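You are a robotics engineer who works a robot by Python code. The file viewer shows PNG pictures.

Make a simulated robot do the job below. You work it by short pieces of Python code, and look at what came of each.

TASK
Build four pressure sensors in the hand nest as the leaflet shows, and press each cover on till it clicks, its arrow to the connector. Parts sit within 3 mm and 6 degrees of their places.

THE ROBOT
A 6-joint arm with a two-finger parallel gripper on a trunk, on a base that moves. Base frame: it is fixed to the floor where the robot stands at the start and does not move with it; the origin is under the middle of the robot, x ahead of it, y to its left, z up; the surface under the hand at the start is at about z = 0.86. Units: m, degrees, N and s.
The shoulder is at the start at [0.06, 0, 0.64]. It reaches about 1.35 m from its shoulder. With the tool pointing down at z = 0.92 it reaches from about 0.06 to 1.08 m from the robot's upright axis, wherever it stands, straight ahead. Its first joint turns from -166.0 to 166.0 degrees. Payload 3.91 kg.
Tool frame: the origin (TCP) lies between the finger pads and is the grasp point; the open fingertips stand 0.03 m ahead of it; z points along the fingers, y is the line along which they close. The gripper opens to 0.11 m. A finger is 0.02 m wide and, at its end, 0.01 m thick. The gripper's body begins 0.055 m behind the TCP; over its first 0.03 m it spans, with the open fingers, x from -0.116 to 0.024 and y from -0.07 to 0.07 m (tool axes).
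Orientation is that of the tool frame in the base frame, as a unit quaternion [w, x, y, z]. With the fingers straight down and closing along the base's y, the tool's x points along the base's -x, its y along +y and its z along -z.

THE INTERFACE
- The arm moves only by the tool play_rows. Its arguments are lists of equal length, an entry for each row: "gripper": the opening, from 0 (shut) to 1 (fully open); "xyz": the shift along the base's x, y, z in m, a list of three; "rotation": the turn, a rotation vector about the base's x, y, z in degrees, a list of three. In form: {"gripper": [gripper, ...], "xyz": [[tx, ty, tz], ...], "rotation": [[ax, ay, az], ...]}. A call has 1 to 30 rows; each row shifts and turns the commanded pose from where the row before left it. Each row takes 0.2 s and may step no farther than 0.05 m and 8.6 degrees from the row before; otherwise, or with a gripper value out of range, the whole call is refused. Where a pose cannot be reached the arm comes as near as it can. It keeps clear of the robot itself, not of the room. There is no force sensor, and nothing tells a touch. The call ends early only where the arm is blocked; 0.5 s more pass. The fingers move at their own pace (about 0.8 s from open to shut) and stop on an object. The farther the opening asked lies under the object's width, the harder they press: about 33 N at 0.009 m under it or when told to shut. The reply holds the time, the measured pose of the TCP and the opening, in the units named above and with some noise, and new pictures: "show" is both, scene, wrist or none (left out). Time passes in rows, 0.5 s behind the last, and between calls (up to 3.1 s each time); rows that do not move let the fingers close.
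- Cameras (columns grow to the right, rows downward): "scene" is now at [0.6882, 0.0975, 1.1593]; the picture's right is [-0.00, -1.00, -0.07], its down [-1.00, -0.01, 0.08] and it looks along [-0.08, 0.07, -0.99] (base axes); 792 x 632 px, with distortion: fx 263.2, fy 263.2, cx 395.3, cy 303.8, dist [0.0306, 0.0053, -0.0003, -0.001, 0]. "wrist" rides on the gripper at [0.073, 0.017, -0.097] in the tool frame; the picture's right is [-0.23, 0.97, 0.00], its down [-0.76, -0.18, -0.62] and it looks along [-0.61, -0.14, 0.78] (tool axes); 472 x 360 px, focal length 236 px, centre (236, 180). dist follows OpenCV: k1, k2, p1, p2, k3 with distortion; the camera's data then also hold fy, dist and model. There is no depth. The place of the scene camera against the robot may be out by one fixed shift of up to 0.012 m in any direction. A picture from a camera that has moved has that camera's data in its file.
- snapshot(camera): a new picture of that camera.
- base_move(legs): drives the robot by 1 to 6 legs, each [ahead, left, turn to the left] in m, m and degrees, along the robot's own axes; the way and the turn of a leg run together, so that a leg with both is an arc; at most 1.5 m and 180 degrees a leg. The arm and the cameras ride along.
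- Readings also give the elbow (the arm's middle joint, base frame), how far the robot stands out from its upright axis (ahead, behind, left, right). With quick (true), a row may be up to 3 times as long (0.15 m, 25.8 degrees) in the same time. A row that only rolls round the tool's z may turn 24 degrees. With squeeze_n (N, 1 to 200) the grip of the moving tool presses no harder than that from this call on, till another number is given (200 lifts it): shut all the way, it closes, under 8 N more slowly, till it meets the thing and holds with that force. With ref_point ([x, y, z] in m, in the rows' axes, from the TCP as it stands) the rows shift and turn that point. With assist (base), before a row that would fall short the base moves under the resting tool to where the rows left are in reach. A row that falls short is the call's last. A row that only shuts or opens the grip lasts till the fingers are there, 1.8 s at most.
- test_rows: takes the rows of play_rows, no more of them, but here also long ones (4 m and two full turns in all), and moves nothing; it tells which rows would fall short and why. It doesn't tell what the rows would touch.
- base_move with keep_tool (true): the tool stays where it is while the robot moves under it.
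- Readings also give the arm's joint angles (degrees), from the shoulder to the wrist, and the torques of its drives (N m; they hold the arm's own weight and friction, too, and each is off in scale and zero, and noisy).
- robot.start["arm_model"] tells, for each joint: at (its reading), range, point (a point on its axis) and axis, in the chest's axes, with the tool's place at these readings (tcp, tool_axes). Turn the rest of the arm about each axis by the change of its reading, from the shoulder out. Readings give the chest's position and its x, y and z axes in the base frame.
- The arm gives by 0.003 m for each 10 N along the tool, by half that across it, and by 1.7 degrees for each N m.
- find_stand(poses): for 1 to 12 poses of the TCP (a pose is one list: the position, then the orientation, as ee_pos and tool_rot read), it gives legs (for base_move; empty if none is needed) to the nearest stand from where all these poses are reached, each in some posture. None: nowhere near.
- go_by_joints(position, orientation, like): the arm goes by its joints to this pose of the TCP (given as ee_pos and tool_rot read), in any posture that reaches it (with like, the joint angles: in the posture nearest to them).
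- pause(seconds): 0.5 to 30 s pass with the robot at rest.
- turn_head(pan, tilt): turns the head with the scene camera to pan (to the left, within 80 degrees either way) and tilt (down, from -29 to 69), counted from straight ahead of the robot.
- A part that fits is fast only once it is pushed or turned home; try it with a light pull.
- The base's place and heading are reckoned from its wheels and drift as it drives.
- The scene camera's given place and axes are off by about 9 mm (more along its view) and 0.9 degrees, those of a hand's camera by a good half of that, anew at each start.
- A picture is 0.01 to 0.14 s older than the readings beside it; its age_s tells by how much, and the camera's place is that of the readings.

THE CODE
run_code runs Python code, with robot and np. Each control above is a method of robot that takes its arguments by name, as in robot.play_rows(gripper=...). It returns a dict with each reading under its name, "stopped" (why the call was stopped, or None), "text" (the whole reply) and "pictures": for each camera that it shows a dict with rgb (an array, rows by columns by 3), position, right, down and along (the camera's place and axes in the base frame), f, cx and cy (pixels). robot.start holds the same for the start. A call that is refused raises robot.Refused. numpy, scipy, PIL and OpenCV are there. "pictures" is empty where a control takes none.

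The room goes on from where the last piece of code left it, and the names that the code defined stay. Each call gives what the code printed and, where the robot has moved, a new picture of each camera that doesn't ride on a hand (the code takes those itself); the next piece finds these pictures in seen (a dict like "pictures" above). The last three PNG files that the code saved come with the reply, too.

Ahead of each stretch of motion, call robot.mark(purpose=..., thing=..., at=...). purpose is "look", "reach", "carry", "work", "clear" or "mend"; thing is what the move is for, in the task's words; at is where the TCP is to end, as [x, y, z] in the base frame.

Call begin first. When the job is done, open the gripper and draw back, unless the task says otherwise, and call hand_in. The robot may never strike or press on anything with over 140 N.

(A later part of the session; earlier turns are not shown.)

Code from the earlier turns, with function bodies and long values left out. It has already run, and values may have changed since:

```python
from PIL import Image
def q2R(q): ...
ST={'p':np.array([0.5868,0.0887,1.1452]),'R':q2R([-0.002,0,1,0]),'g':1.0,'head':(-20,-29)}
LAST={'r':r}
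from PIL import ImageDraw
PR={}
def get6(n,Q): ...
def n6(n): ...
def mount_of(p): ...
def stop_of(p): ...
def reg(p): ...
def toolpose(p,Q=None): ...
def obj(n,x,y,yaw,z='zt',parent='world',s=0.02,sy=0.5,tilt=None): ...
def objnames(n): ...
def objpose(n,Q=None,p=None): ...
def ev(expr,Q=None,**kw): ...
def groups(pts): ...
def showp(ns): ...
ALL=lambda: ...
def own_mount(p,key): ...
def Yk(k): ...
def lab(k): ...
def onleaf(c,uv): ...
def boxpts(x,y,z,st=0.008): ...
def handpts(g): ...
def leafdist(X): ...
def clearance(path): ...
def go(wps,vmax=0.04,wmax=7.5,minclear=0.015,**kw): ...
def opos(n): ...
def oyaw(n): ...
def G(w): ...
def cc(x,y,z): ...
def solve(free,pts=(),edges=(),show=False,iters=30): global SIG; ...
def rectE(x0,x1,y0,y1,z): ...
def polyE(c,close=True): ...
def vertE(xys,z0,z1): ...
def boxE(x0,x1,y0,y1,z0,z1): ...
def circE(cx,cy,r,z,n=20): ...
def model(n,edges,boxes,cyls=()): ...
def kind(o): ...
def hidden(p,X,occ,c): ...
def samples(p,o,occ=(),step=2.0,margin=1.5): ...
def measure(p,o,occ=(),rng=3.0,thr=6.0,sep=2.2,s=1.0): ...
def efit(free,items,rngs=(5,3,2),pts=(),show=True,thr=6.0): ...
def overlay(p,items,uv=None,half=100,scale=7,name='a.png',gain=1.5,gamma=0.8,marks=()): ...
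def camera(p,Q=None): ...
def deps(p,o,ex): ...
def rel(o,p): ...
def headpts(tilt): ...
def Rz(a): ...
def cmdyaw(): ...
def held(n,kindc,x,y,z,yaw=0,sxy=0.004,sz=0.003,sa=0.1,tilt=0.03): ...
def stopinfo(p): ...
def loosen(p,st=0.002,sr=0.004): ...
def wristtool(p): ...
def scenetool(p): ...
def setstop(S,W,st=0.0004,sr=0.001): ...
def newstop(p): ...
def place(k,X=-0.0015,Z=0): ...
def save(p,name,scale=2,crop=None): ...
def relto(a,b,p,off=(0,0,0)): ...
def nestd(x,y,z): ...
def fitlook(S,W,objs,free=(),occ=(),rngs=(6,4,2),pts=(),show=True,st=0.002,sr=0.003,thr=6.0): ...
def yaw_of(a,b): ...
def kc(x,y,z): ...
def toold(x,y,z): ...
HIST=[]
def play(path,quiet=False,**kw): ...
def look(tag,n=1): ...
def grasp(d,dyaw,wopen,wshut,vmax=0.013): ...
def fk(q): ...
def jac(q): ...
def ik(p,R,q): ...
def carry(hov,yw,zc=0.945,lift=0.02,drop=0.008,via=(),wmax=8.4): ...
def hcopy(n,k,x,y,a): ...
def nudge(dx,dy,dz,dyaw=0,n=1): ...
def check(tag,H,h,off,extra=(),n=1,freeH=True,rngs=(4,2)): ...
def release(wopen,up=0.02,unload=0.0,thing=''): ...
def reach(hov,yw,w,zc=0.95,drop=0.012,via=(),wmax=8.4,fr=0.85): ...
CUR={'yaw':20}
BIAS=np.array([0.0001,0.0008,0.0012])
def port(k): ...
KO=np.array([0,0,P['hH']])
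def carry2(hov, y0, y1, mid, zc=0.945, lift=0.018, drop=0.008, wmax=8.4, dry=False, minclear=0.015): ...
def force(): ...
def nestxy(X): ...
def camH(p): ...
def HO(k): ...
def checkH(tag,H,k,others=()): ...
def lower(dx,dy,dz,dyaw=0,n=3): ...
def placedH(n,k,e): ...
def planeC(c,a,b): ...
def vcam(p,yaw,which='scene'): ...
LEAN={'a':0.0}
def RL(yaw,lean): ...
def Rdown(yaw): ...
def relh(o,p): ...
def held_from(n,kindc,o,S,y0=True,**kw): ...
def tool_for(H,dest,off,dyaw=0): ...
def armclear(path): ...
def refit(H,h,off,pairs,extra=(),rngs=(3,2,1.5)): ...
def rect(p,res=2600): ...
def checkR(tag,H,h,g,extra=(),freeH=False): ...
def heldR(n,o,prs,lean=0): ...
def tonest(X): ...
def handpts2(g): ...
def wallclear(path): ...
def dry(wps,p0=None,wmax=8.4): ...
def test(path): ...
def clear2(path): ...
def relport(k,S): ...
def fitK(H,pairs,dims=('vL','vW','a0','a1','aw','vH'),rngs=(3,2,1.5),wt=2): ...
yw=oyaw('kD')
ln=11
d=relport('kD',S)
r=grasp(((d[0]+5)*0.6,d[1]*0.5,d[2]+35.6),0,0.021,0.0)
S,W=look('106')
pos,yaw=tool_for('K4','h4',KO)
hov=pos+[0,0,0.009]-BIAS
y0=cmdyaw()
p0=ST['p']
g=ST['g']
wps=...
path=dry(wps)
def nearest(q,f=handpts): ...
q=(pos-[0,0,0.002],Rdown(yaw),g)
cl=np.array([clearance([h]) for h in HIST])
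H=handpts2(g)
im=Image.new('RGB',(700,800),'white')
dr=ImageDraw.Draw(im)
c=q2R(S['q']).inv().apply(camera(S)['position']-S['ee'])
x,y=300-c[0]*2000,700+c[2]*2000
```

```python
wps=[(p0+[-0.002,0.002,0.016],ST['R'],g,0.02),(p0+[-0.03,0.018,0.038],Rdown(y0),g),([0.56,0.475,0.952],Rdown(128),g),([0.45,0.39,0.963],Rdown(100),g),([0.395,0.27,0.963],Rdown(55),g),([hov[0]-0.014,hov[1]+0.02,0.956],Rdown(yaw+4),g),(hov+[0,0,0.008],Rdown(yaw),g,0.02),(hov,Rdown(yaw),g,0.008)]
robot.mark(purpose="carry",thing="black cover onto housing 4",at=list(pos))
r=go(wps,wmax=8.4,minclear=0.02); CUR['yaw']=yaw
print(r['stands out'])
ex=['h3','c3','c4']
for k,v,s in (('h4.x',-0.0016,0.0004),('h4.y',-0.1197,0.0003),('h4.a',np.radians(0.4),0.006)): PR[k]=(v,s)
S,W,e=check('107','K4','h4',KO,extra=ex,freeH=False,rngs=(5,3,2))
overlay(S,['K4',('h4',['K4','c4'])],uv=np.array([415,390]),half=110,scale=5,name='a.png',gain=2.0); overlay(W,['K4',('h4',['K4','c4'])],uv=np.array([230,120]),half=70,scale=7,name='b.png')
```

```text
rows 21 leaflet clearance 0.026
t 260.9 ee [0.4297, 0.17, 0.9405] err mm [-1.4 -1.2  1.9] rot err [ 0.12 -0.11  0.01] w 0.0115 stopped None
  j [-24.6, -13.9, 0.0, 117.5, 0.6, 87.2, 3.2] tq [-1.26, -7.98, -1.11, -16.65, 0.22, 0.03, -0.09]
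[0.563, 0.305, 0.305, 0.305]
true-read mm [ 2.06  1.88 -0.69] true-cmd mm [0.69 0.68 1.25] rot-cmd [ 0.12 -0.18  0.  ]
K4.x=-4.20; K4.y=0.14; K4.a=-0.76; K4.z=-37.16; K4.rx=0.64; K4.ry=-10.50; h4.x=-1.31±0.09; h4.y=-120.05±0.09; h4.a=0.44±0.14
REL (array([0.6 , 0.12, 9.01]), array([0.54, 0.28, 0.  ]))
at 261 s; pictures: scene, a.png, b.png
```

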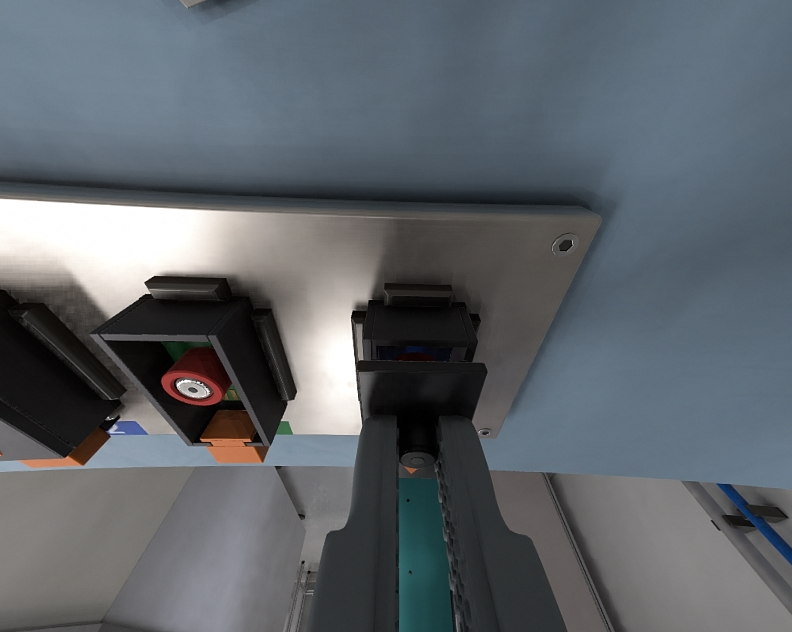

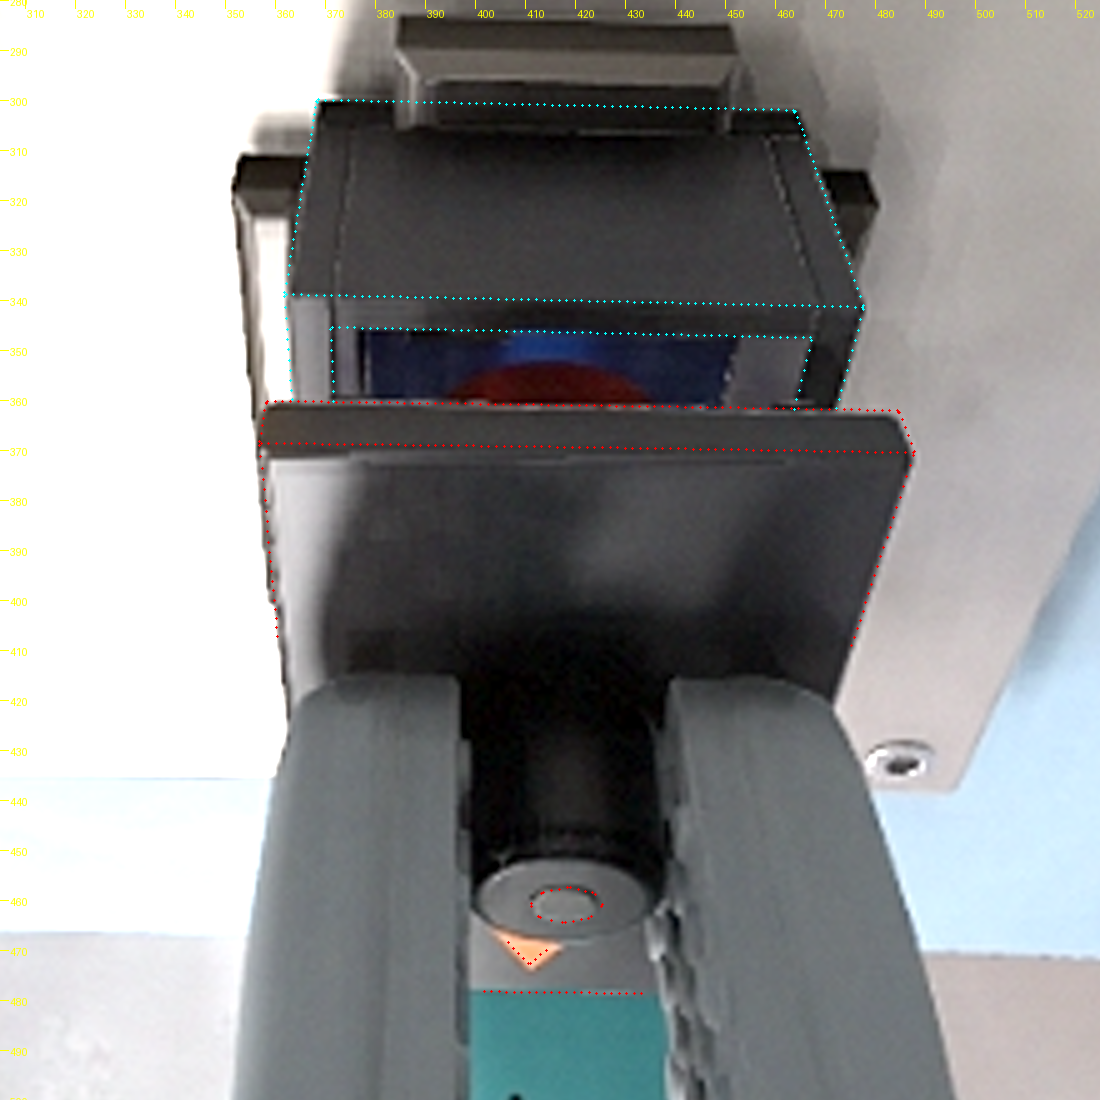

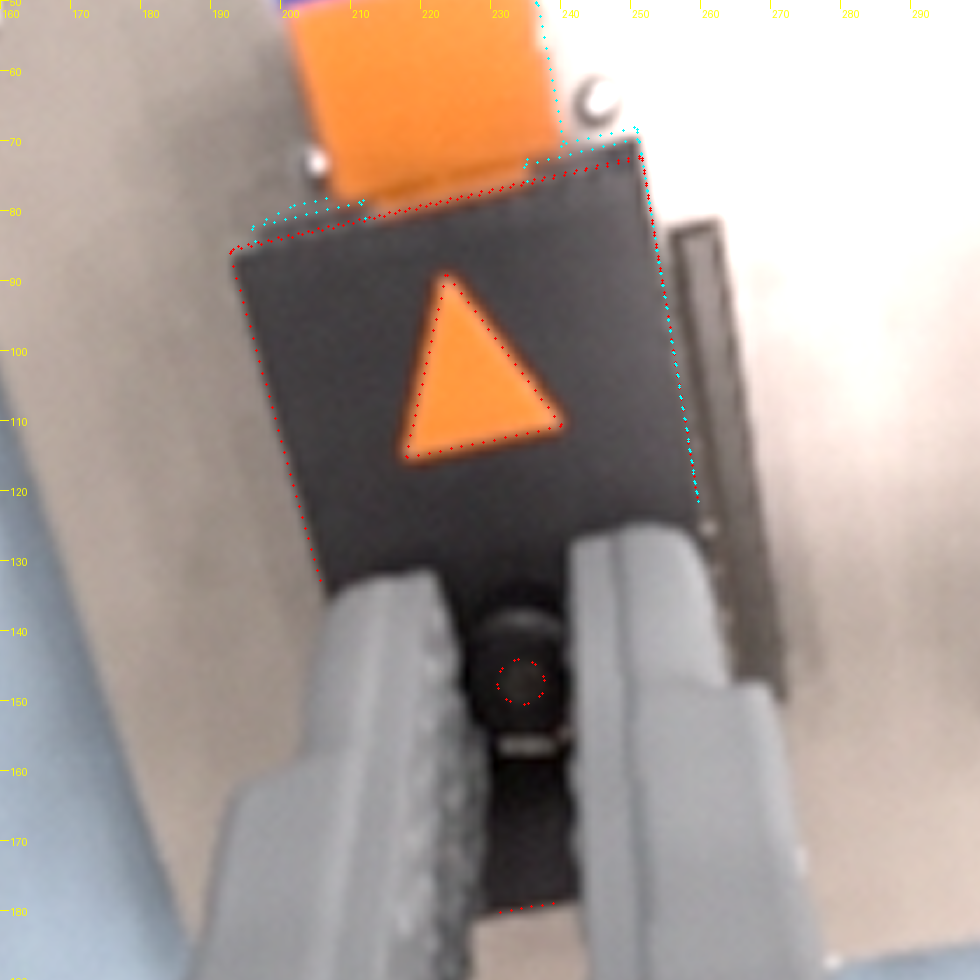

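```python
r=lower(-0.45,-0.05,-2.9,0,n=2)
S,W,e=check('108','K4','h4',KO,extra=ex,freeH=False,rngs=(3,2))
if abs(e[0][0])<0.4 and abs(e[0][1])<0.35:
    TQ0=np.array(LAST['r']['joint torques'])
    r=lower(-e[0][0]*0.5,-e[0][1]*0.5,-(e[0][2]-2.5),0,n=3)
    S,W,e=check('109','K4','h4',KO,extra=ex,freeH=False,rngs=(3,2)); print(force())
overlay(S,['K4',('h4',['K4','c4'])],uv=np.array([420,360]),half=80,scale=6,name='a.png',gain=2.0); overlay(W,['K4',('h4',['K4','c4'])],uv=np.array([225,90]),half=45,scale=10,name='b.png')
```

```text
t 261.5 ee [0.43, 0.1724, 0.9379] err mm [-0.7  1.4  2.2] rot err [ 0.12 -0.11  0.01] w 0.0115 stopped None
  j [-24.6, -13.9, 0.0, 117.7, 0.6, 86.9, 3.2] tq [-0.59, -8.1, -0.81, -17.38, 0.14, 0.09, -0.06]
true-read mm [ 1.77 -0.37 -0.17] true-cmd mm [1.1  1.03 2.07] rot-cmd [ 0.07 -0.14  0.03]
K4.x=-4.20; K4.y=0.14; K4.a=-0.76; K4.z=-37.16; K4.rx=0.64; K4.ry=-10.50; h4.x=-1.32±0.09; h4.y=-120.09±0.11; h4.a=0.40±0.17
REL (array([0.64, 0.28, 6.94]), array([0.51, 0.35, 0.08]))
at 261 s; pictures: scene, a.png, b.png
```

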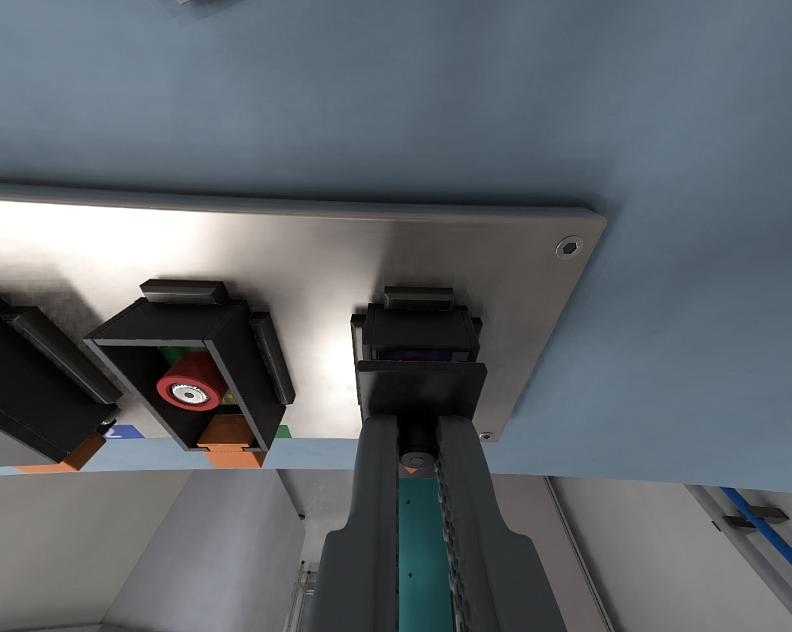

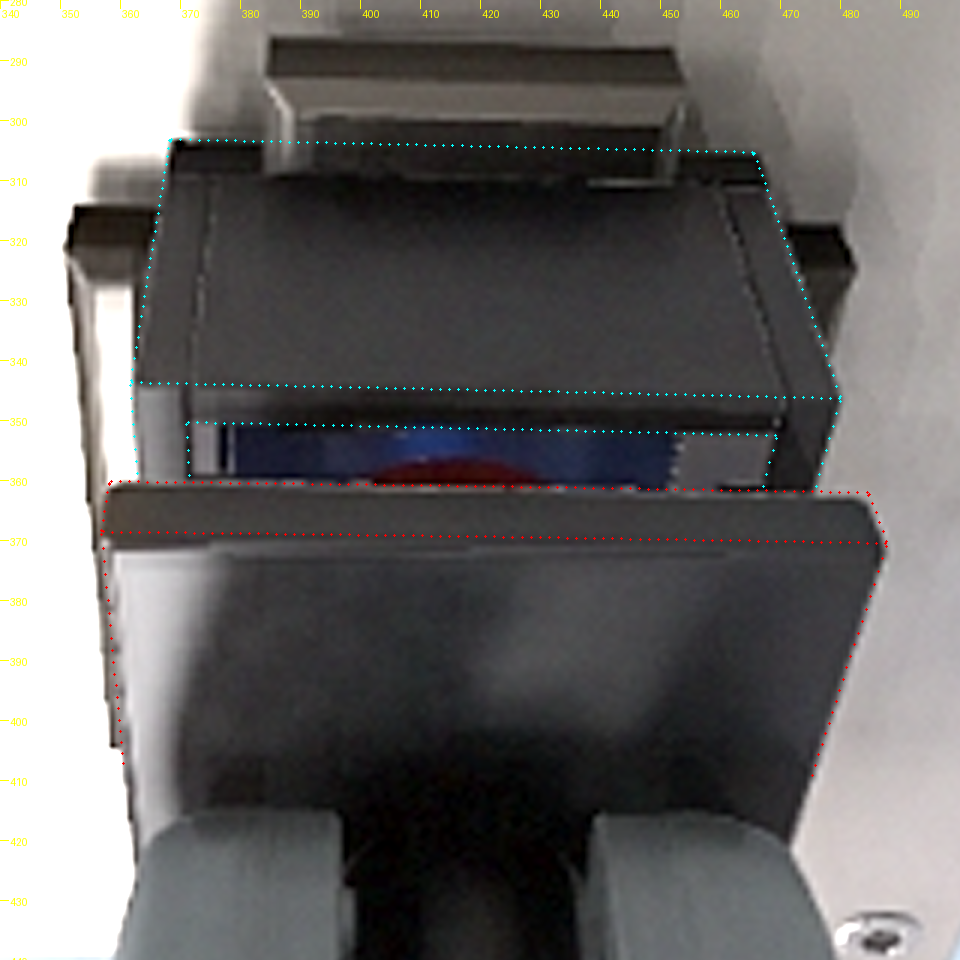

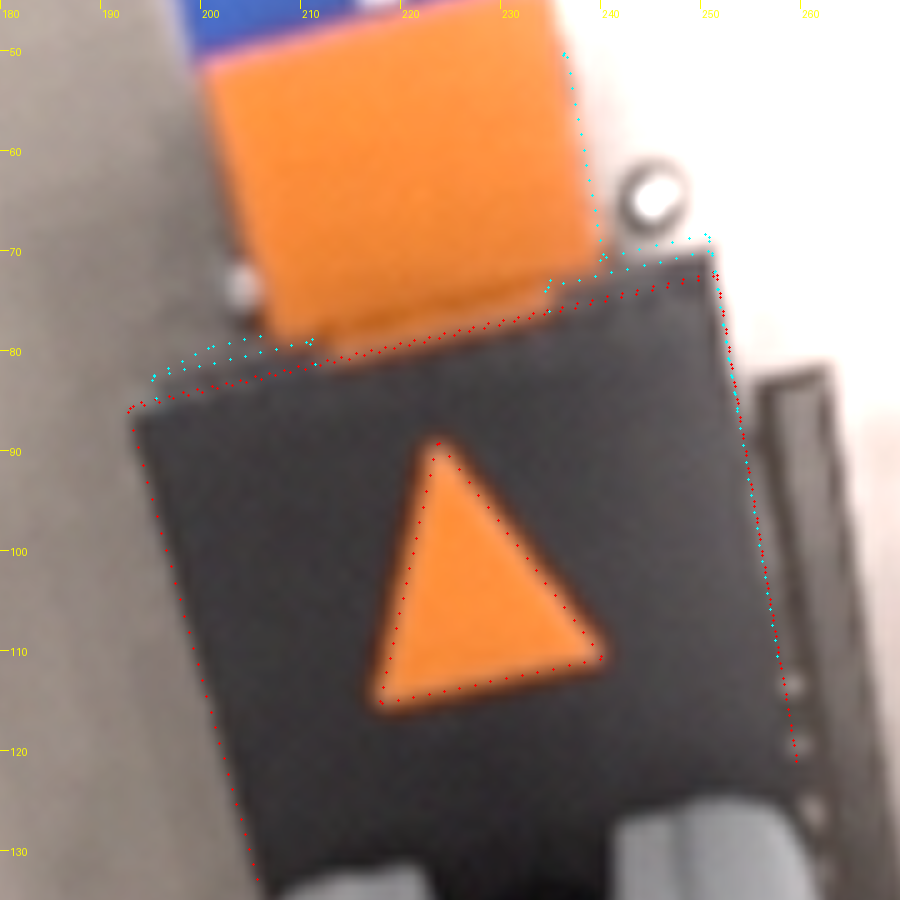

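```python
r=lower(-0.4,-0.15,-0.8,0,n=1)
S,W,e=check('109','K4','h4',KO,extra=ex,freeH=False,rngs=(3,2))
if abs(e[0][0])<0.4 and abs(e[0][1])<0.35:
    TQ0=np.array(LAST['r']['joint torques'])
    r=lower(-e[0][0]*0.5,-e[0][1]*0.5,-(e[0][2]-2.5),0,n=3)
    S,W,e=check('110','K4','h4',KO,extra=ex,freeH=False,rngs=(3,2)); print(force())
overlay(S,['K4',('h4',['K4','c4'])],uv=np.array([420,360]),half=80,scale=6,name='a.png',gain=2.0); overlay(W,['K4',('h4',['K4','c4'])],uv=np.array([225,90]),half=45,scale=10,name='b.png')
```

```text
t 261.9 ee [0.4306, 0.1718, 0.9364] err mm [0.3 1.1 1.5] rot err [ 0.12 -0.11  0.01] w 0.0115 stopped None
  j [-24.6, -13.9, 0.0, 117.8, 0.6, 86.8, 3.2] tq [-0.06, -8.64, -0.7, -17.27, 0.16, 0.05, -0.07]
true-read mm [1.08 0.19 0.18] true-cmd mm [1.33 1.27 1.72] rot-cmd [ 0.08 -0.15  0.04]
K4.x=-4.20; K4.y=0.14; K4.a=-0.76; K4.z=-37.16; K4.rx=0.64; K4.ry=-10.50; h4.x=-1.30±0.08; h4.y=-120.02±0.09; h4.a=0.36±0.14
REL (array([0.52, 0.2 , 5.79]), array([0.51, 0.33, 0.13]))
at 262 s; pictures: scene, a.png, b.png
```

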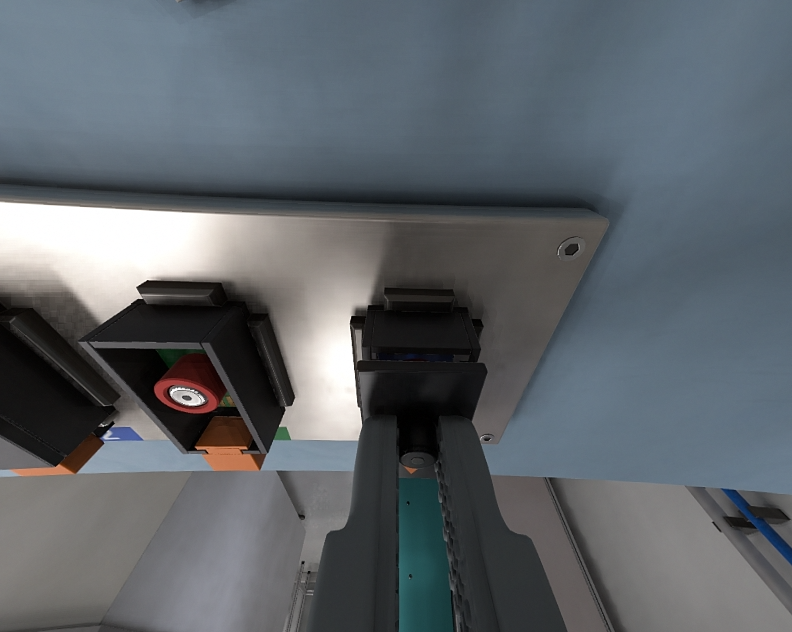

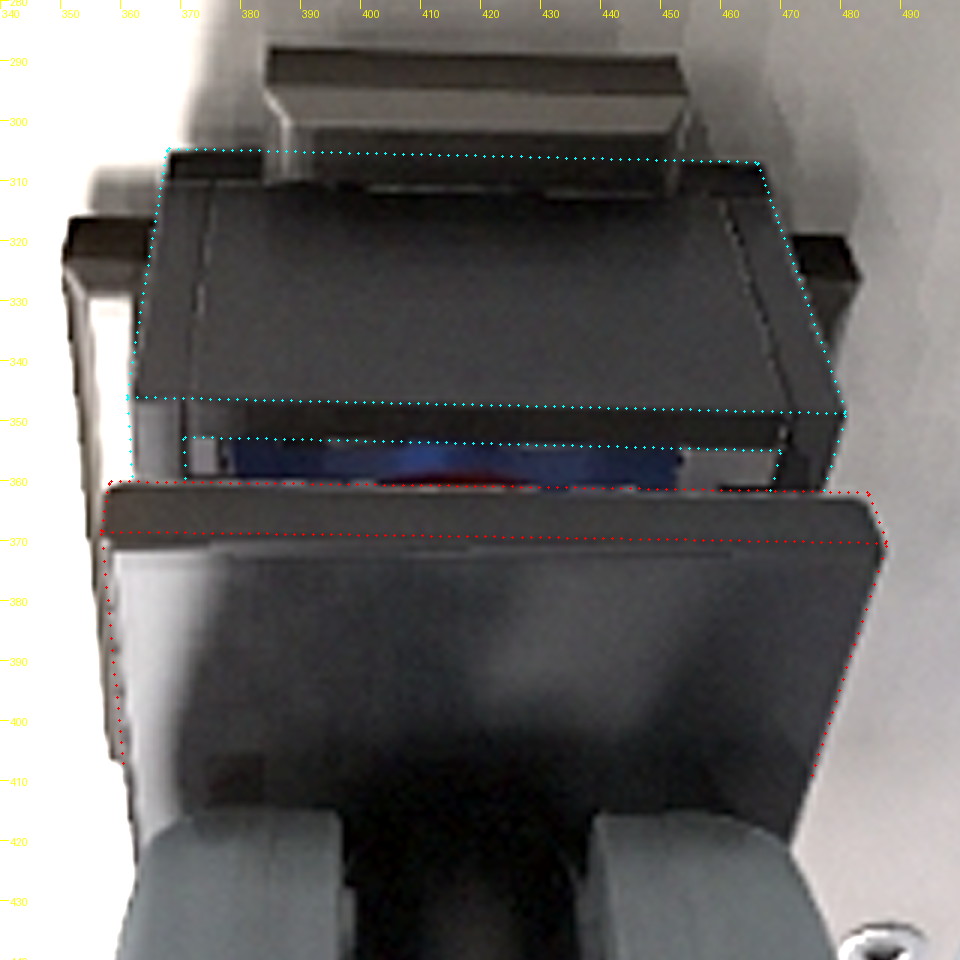

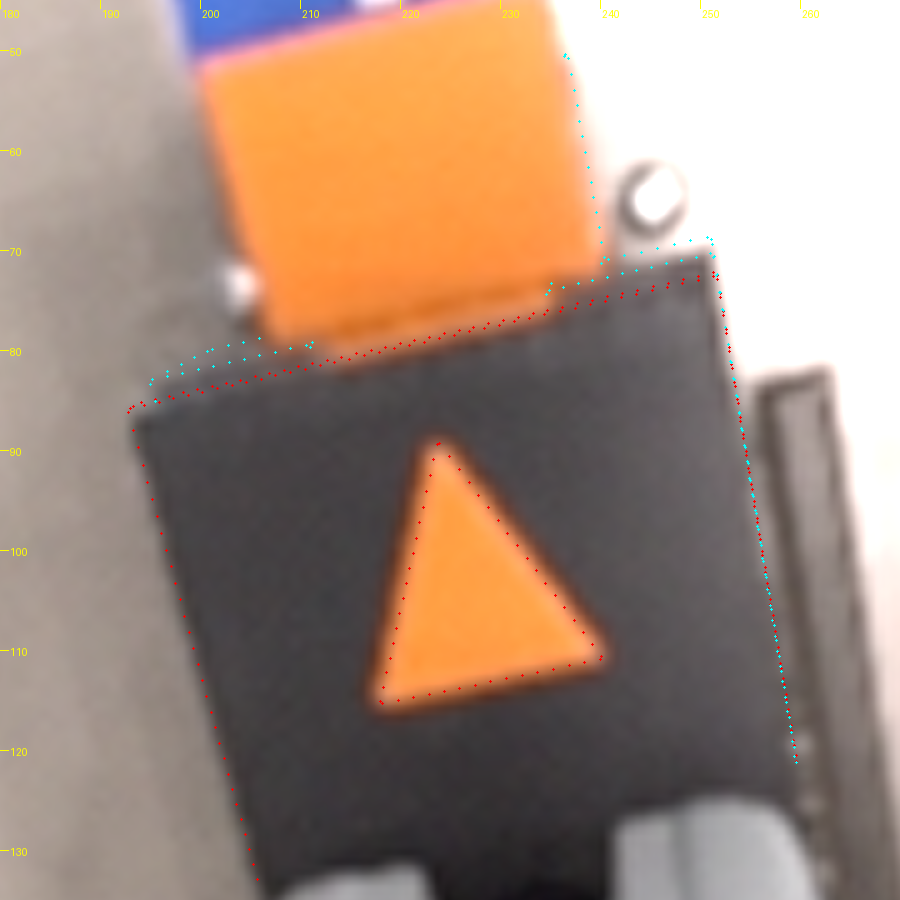

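```python
r=lower(-0.35,0,0,0,n=1)
S,W,e=check('110','K4','h4',KO,extra=ex,freeH=False,rngs=(3,2))
if abs(e[0][0])<0.4 and abs(e[0][1])<0.35:
    TQ0=np.array(LAST['r']['joint torques'])
    r=lower(0.1,-e[0][1]*0.5,-(e[0][2]-2.5),0,n=3)
    S,W,e=check('111','K4','h4',KO,extra=ex,freeH=False,rngs=(3,2)); print(force())
overlay(S,['K4',('h4',['K4','c4'])],uv=np.array([420,360]),half=80,scale=6,name='a.png',gain=2.0); overlay(W,['K4',('h4',['K4','c4'])],uv=np.array([225,90]),half=45,scale=10,name='b.png')
```

```text
t 262.5 ee [0.4303, 0.1719, 0.9355] err mm [0.3 1.3 0.6] rot err [ 0.12 -0.11  0.01] w 0.0115 stopped None
  j [-24.6, -14.0, 0.0, 117.9, 0.6, 86.8, 3.2] tq [-0.47, -8.41, -0.76, -17.39, 0.21, 0.12, -0.02]
true-read mm [ 0.43 -0.31  0.82] true-cmd mm [0.71 0.99 1.46] rot-cmd [ 0.08 -0.17  0.04]
K4.x=-4.20; K4.y=0.14; K4.a=-0.76; K4.z=-37.16; K4.rx=0.64; K4.ry=-10.50; h4.x=-1.34±0.09; h4.y=-120.04±0.09; h4.a=0.35±0.14
REL (array([-0.45,  0.17,  5.53]), array([0.51, 0.31, 0.13]))
at 263 s; pictures: scene, a.png, b.png
```

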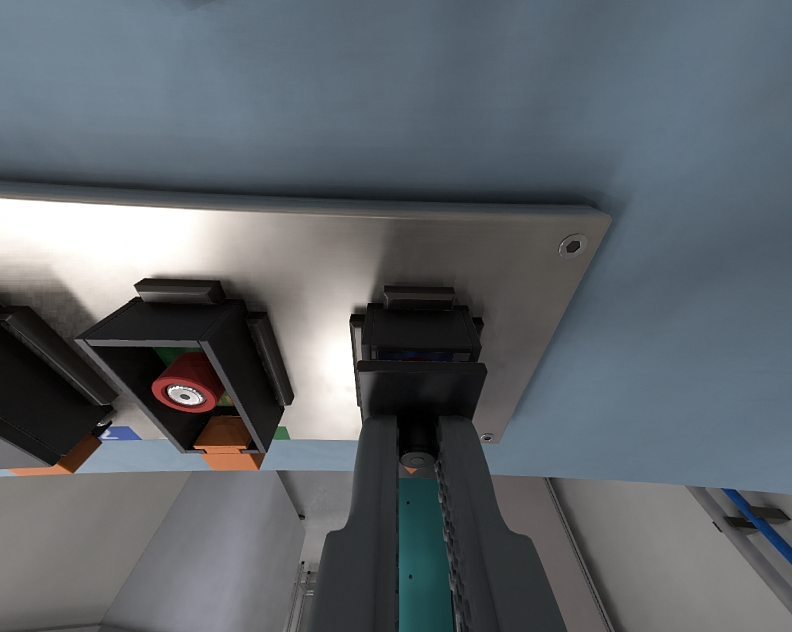

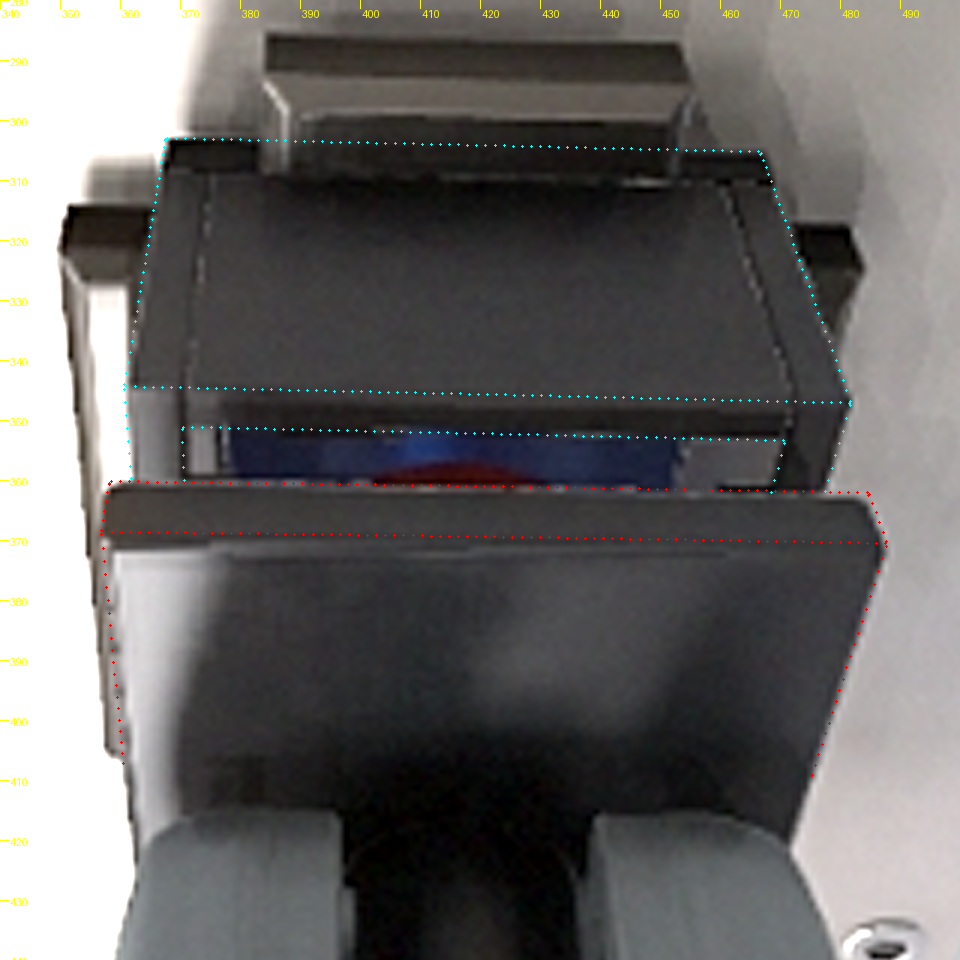

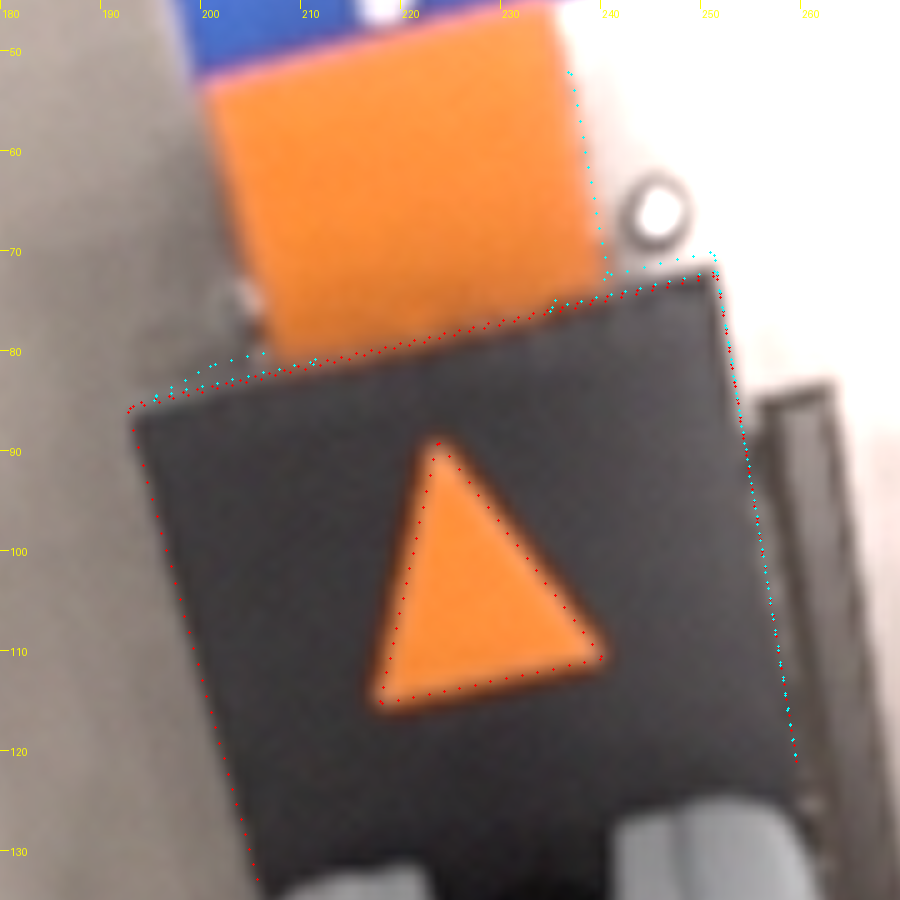

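```python
TQ0=np.array(LAST['r']['joint torques'])
r=lower(0.45,-0.05,-(e[0][2]-2.5),0,n=3)
S,W,e=check('111','K4','h4',KO,extra=ex,freeH=False,rngs=(3,2)); print(force())
overlay(S,['K4',('h4',['K4','c4'])],uv=np.array([420,360]),half=80,scale=6,name='a.png',gain=2.0); overlay(W,['K4',('h4',['K4','c4'])],uv=np.array([225,90]),half=45,scale=10,name='b.png')
```

```text
t 263.5 ee [0.4299, 0.1712, 0.9329] err mm [-0.6  0.5  1.1] rot err [ 0.12 -0.11  0.01] w 0.0115 stopped None
  j [-24.6, -13.9, 0.0, 118.2, 0.6, 86.4, 3.2] tq [-1.02, -9.17, -1.07, -17.16, 0.12, 0.1, -0.04]
true-read mm [ 1.09  0.27 -0.09] true-cmd mm [0.54 0.76 0.98] rot-cmd [ 0.14 -0.1   0.01]
K4.x=-4.20; K4.y=0.14; K4.a=-0.76; K4.z=-37.16; K4.rx=0.64; K4.ry=-10.50; h4.x=-1.23±0.08; h4.y=-120.03±0.09; h4.a=0.33±0.14
REL (array([-0.38,  0.02,  2.03]), array([0.59, 0.36, 0.13]))
-0.45891544330275874
at 263 s; pictures: scene, a.png, b.png
```

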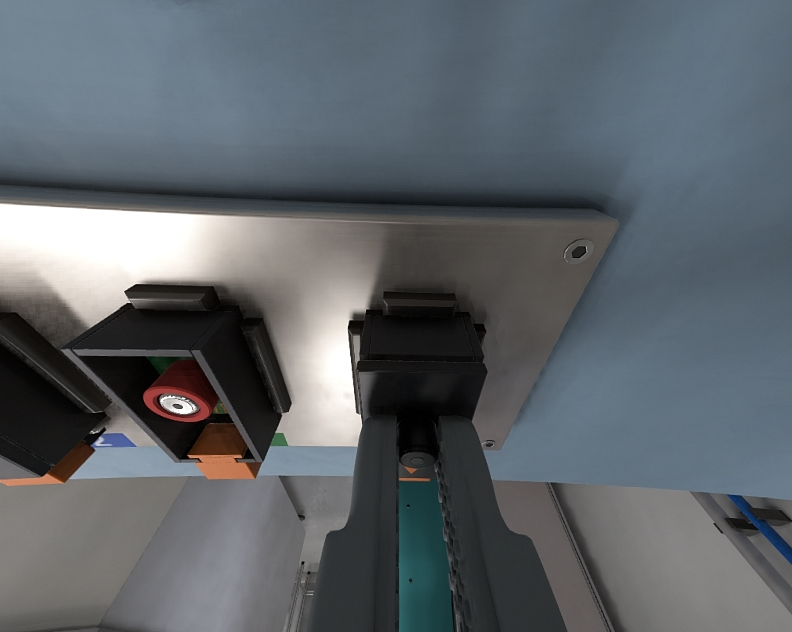

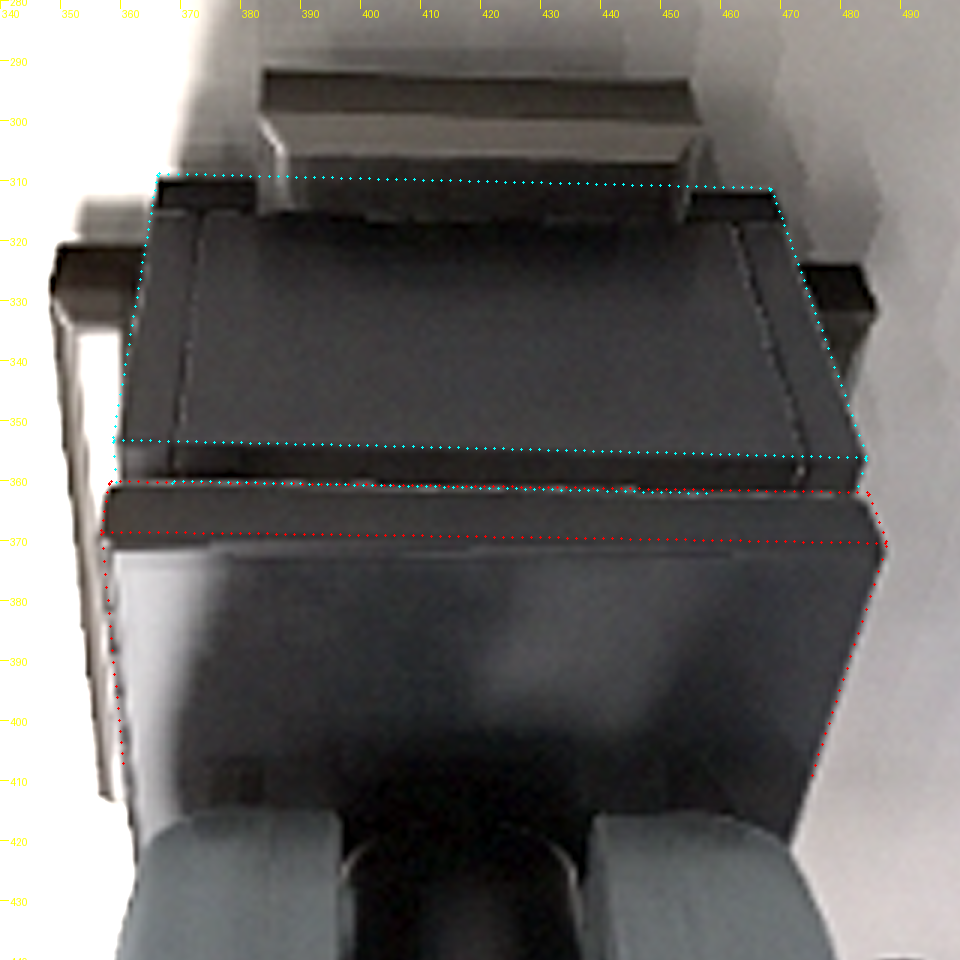

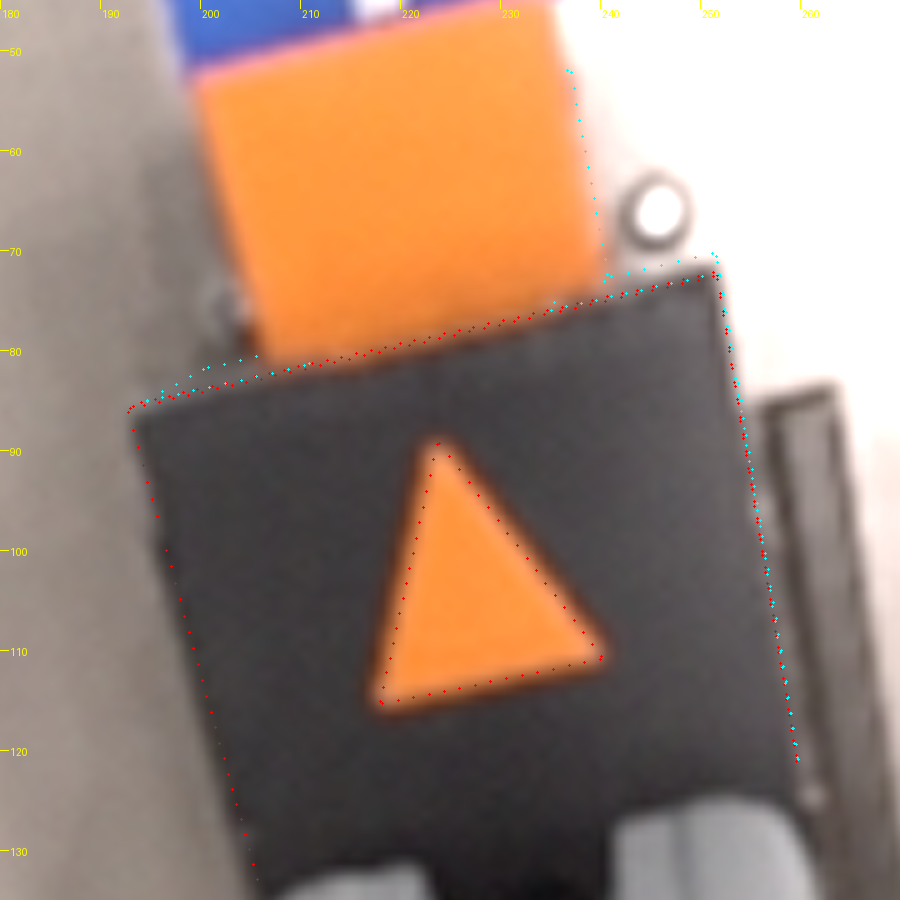

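```python
robot.mark(purpose="work",thing="black cover on housing 4: press till it clicks",at=list(ST['p']-[0,0,0.0015]))
p0=ST['p'].copy(); R=ST['R']
r=play([(p0+nestd(-0.4*k/5,0,-11.8*k/5),R,ST['g']) for k in range(1,6)]); print('force',force())
S,W,e=check('112','K4','h4',KO,extra=ex,freeH=False,rngs=(3,2))
overlay(S,['K4',('h4',['K4','c4'])],uv=np.array([420,360]),half=80,scale=6,name='a.png',gain=2.0); overlay(W,['K4',('h4',['K4','c4'])],uv=np.array([225,110]),half=60,scale=8,name='b.png')
```

```text
t 264.7 ee [0.4294, 0.1718, 0.9322] err mm [-0.7  1.2 12.2] rot err [ 0.09 -0.    0.01] w 0.0115 stopped None
  j [-24.6, -13.7, 0.0, 118.2, 0.6, 86.3, 3.1] tq [-0.75, 2.61, -0.76, -7.4, -0.07, -1.44, -0.05]
force 22.70049778395551
true-read mm [ 1.9  -0.22 -0.7 ] true-cmd mm [ 1.22  1.01 11.47] rot-cmd [ 0.11 -0.08  0.07]
K4.x=-4.20; K4.y=0.14; K4.a=-0.76; K4.z=-37.16; K4.rx=0.64; K4.ry=-10.50; h4.x=-1.26±0.08; h4.y=-120.13±0.09; h4.a=0.44±0.13
REL (array([-0.04,  0.09,  0.71]), array([0.57, 0.39, 0.07]))
at 265 s; pictures: scene, a.png, b.png
```

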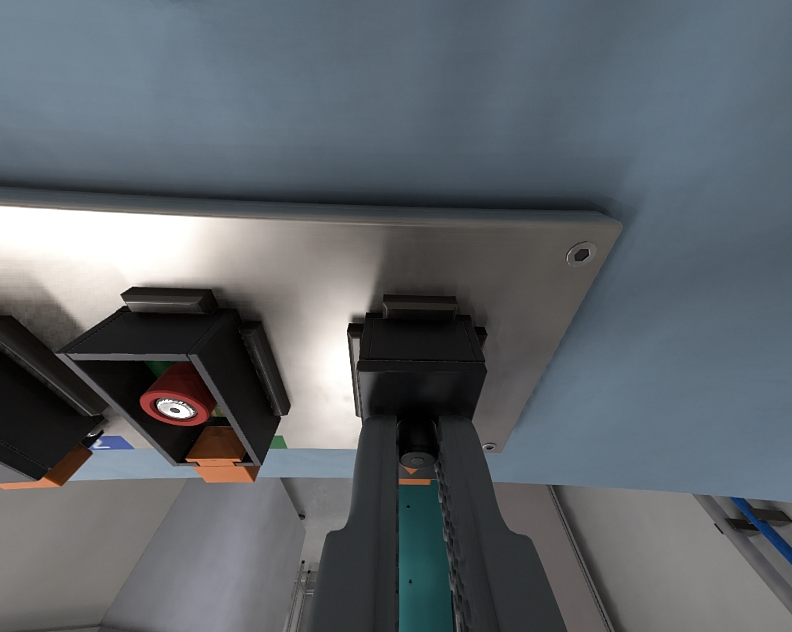

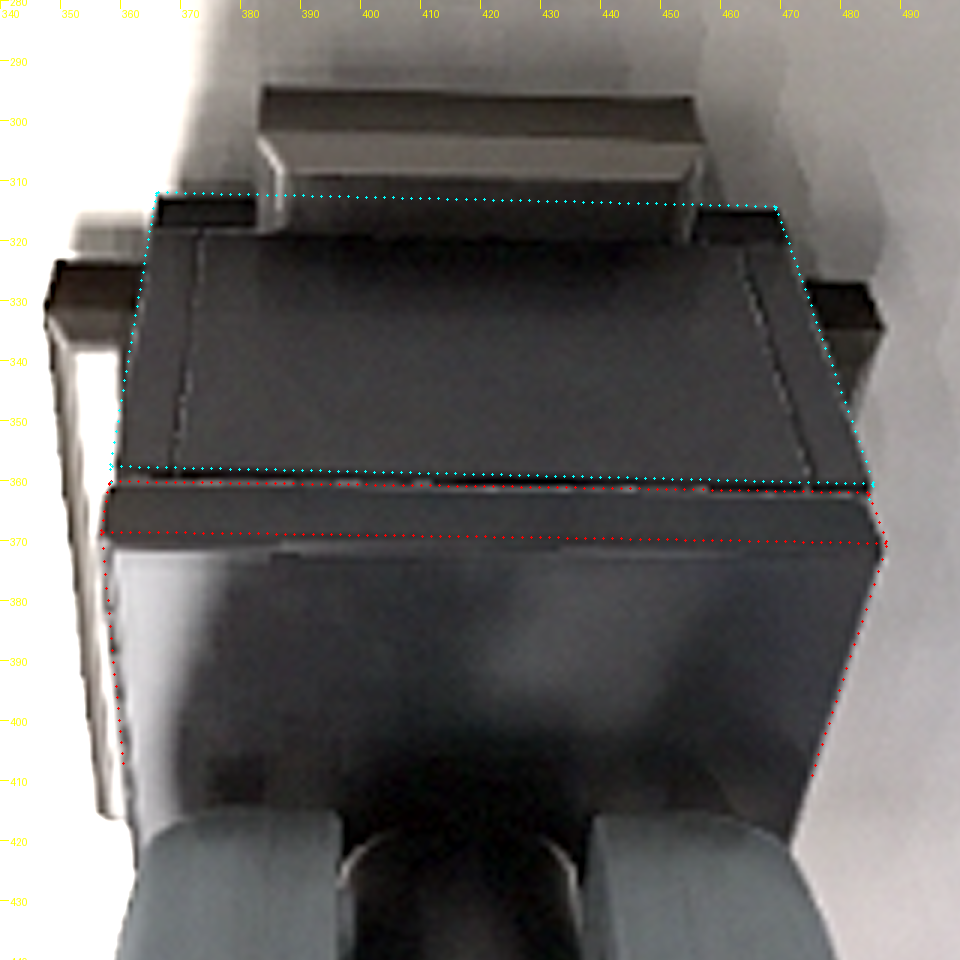

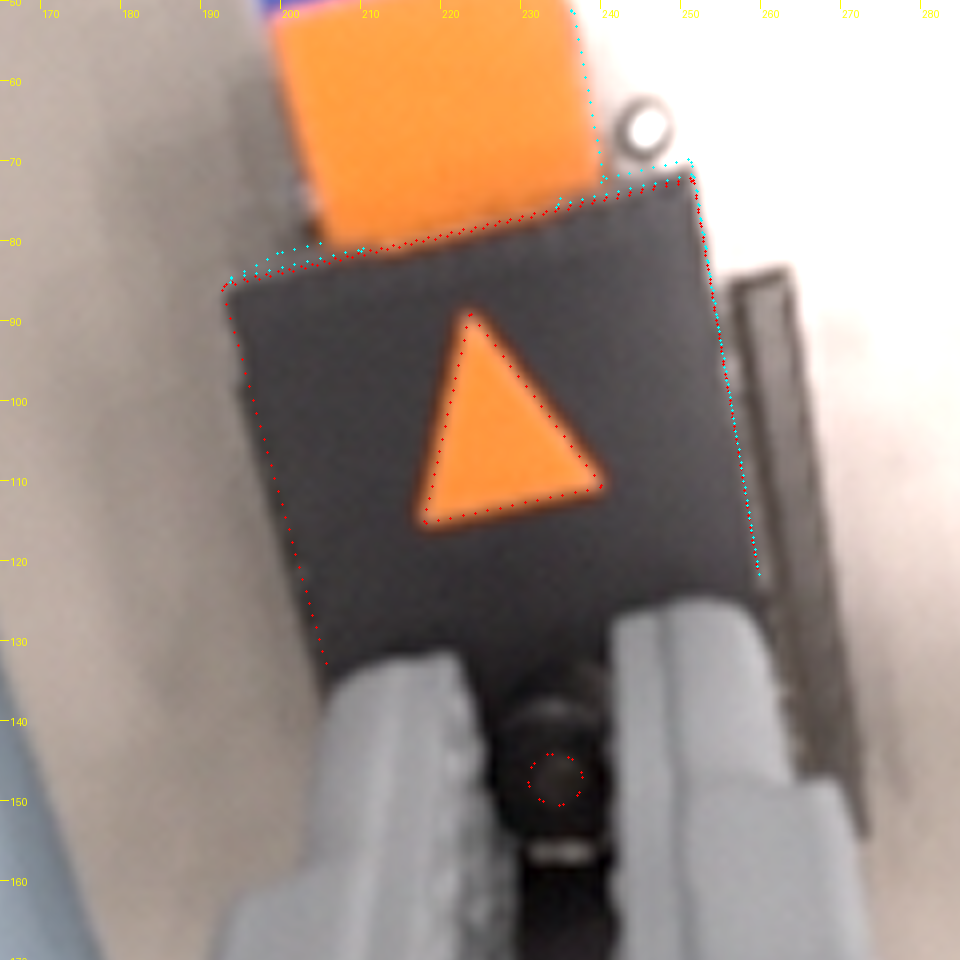

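```python
robot.mark(purpose="work",thing="black cover on housing 4: light pull to check",at=list(ST['p']+[0,0,0.0135]))
p0=ST['p'].copy()
r=play([(p0+nestd(0.5*k/4,0,13.5*k/4),R,ST['g']) for k in range(1,5)]); print('force',force())
S,W=look('113')
fitlook(S,W,['nest'],[],['h4','K4','nest']+ex,rngs=(4,2),show=False); print(relto('K4','h4',S,KO))
im=np.hstack([np.clip(p['rgb'][280:390,335:505]*1.9,0,255) for p in (S112,S113)]); save(im,'a.png',4)
im=np.hstack([np.clip(p['rgb'][440:500,385:450]*1.5,0,255) for p in (S112,S113)]); save(im,'b.png',8)
```

```text
t 265.8 ee [0.4294, 0.1722, 0.9346] err mm [-1.2  1.5  1.1] rot err [ 0.12 -0.11  0.01] w 0.0115 stopped None
  j [-24.6, -13.9, 0.0, 118.1, 0.6, 86.5, 3.1] tq [-0.97, -9.48, -1.1, -17.33, 0.09, 0.23, -0.05]
force -0.9636010677302577
true-read mm [ 1.97 -0.74 -0.6 ] true-cmd mm [0.82 0.72 0.47] rot-cmd [ 0.09 -0.15  0.04]
(array([ 0.02, -0.06,  3.21]), array([0.53, 0.33, 0.05]))
at 266 s; pictures: scene, a.png, b.png
```

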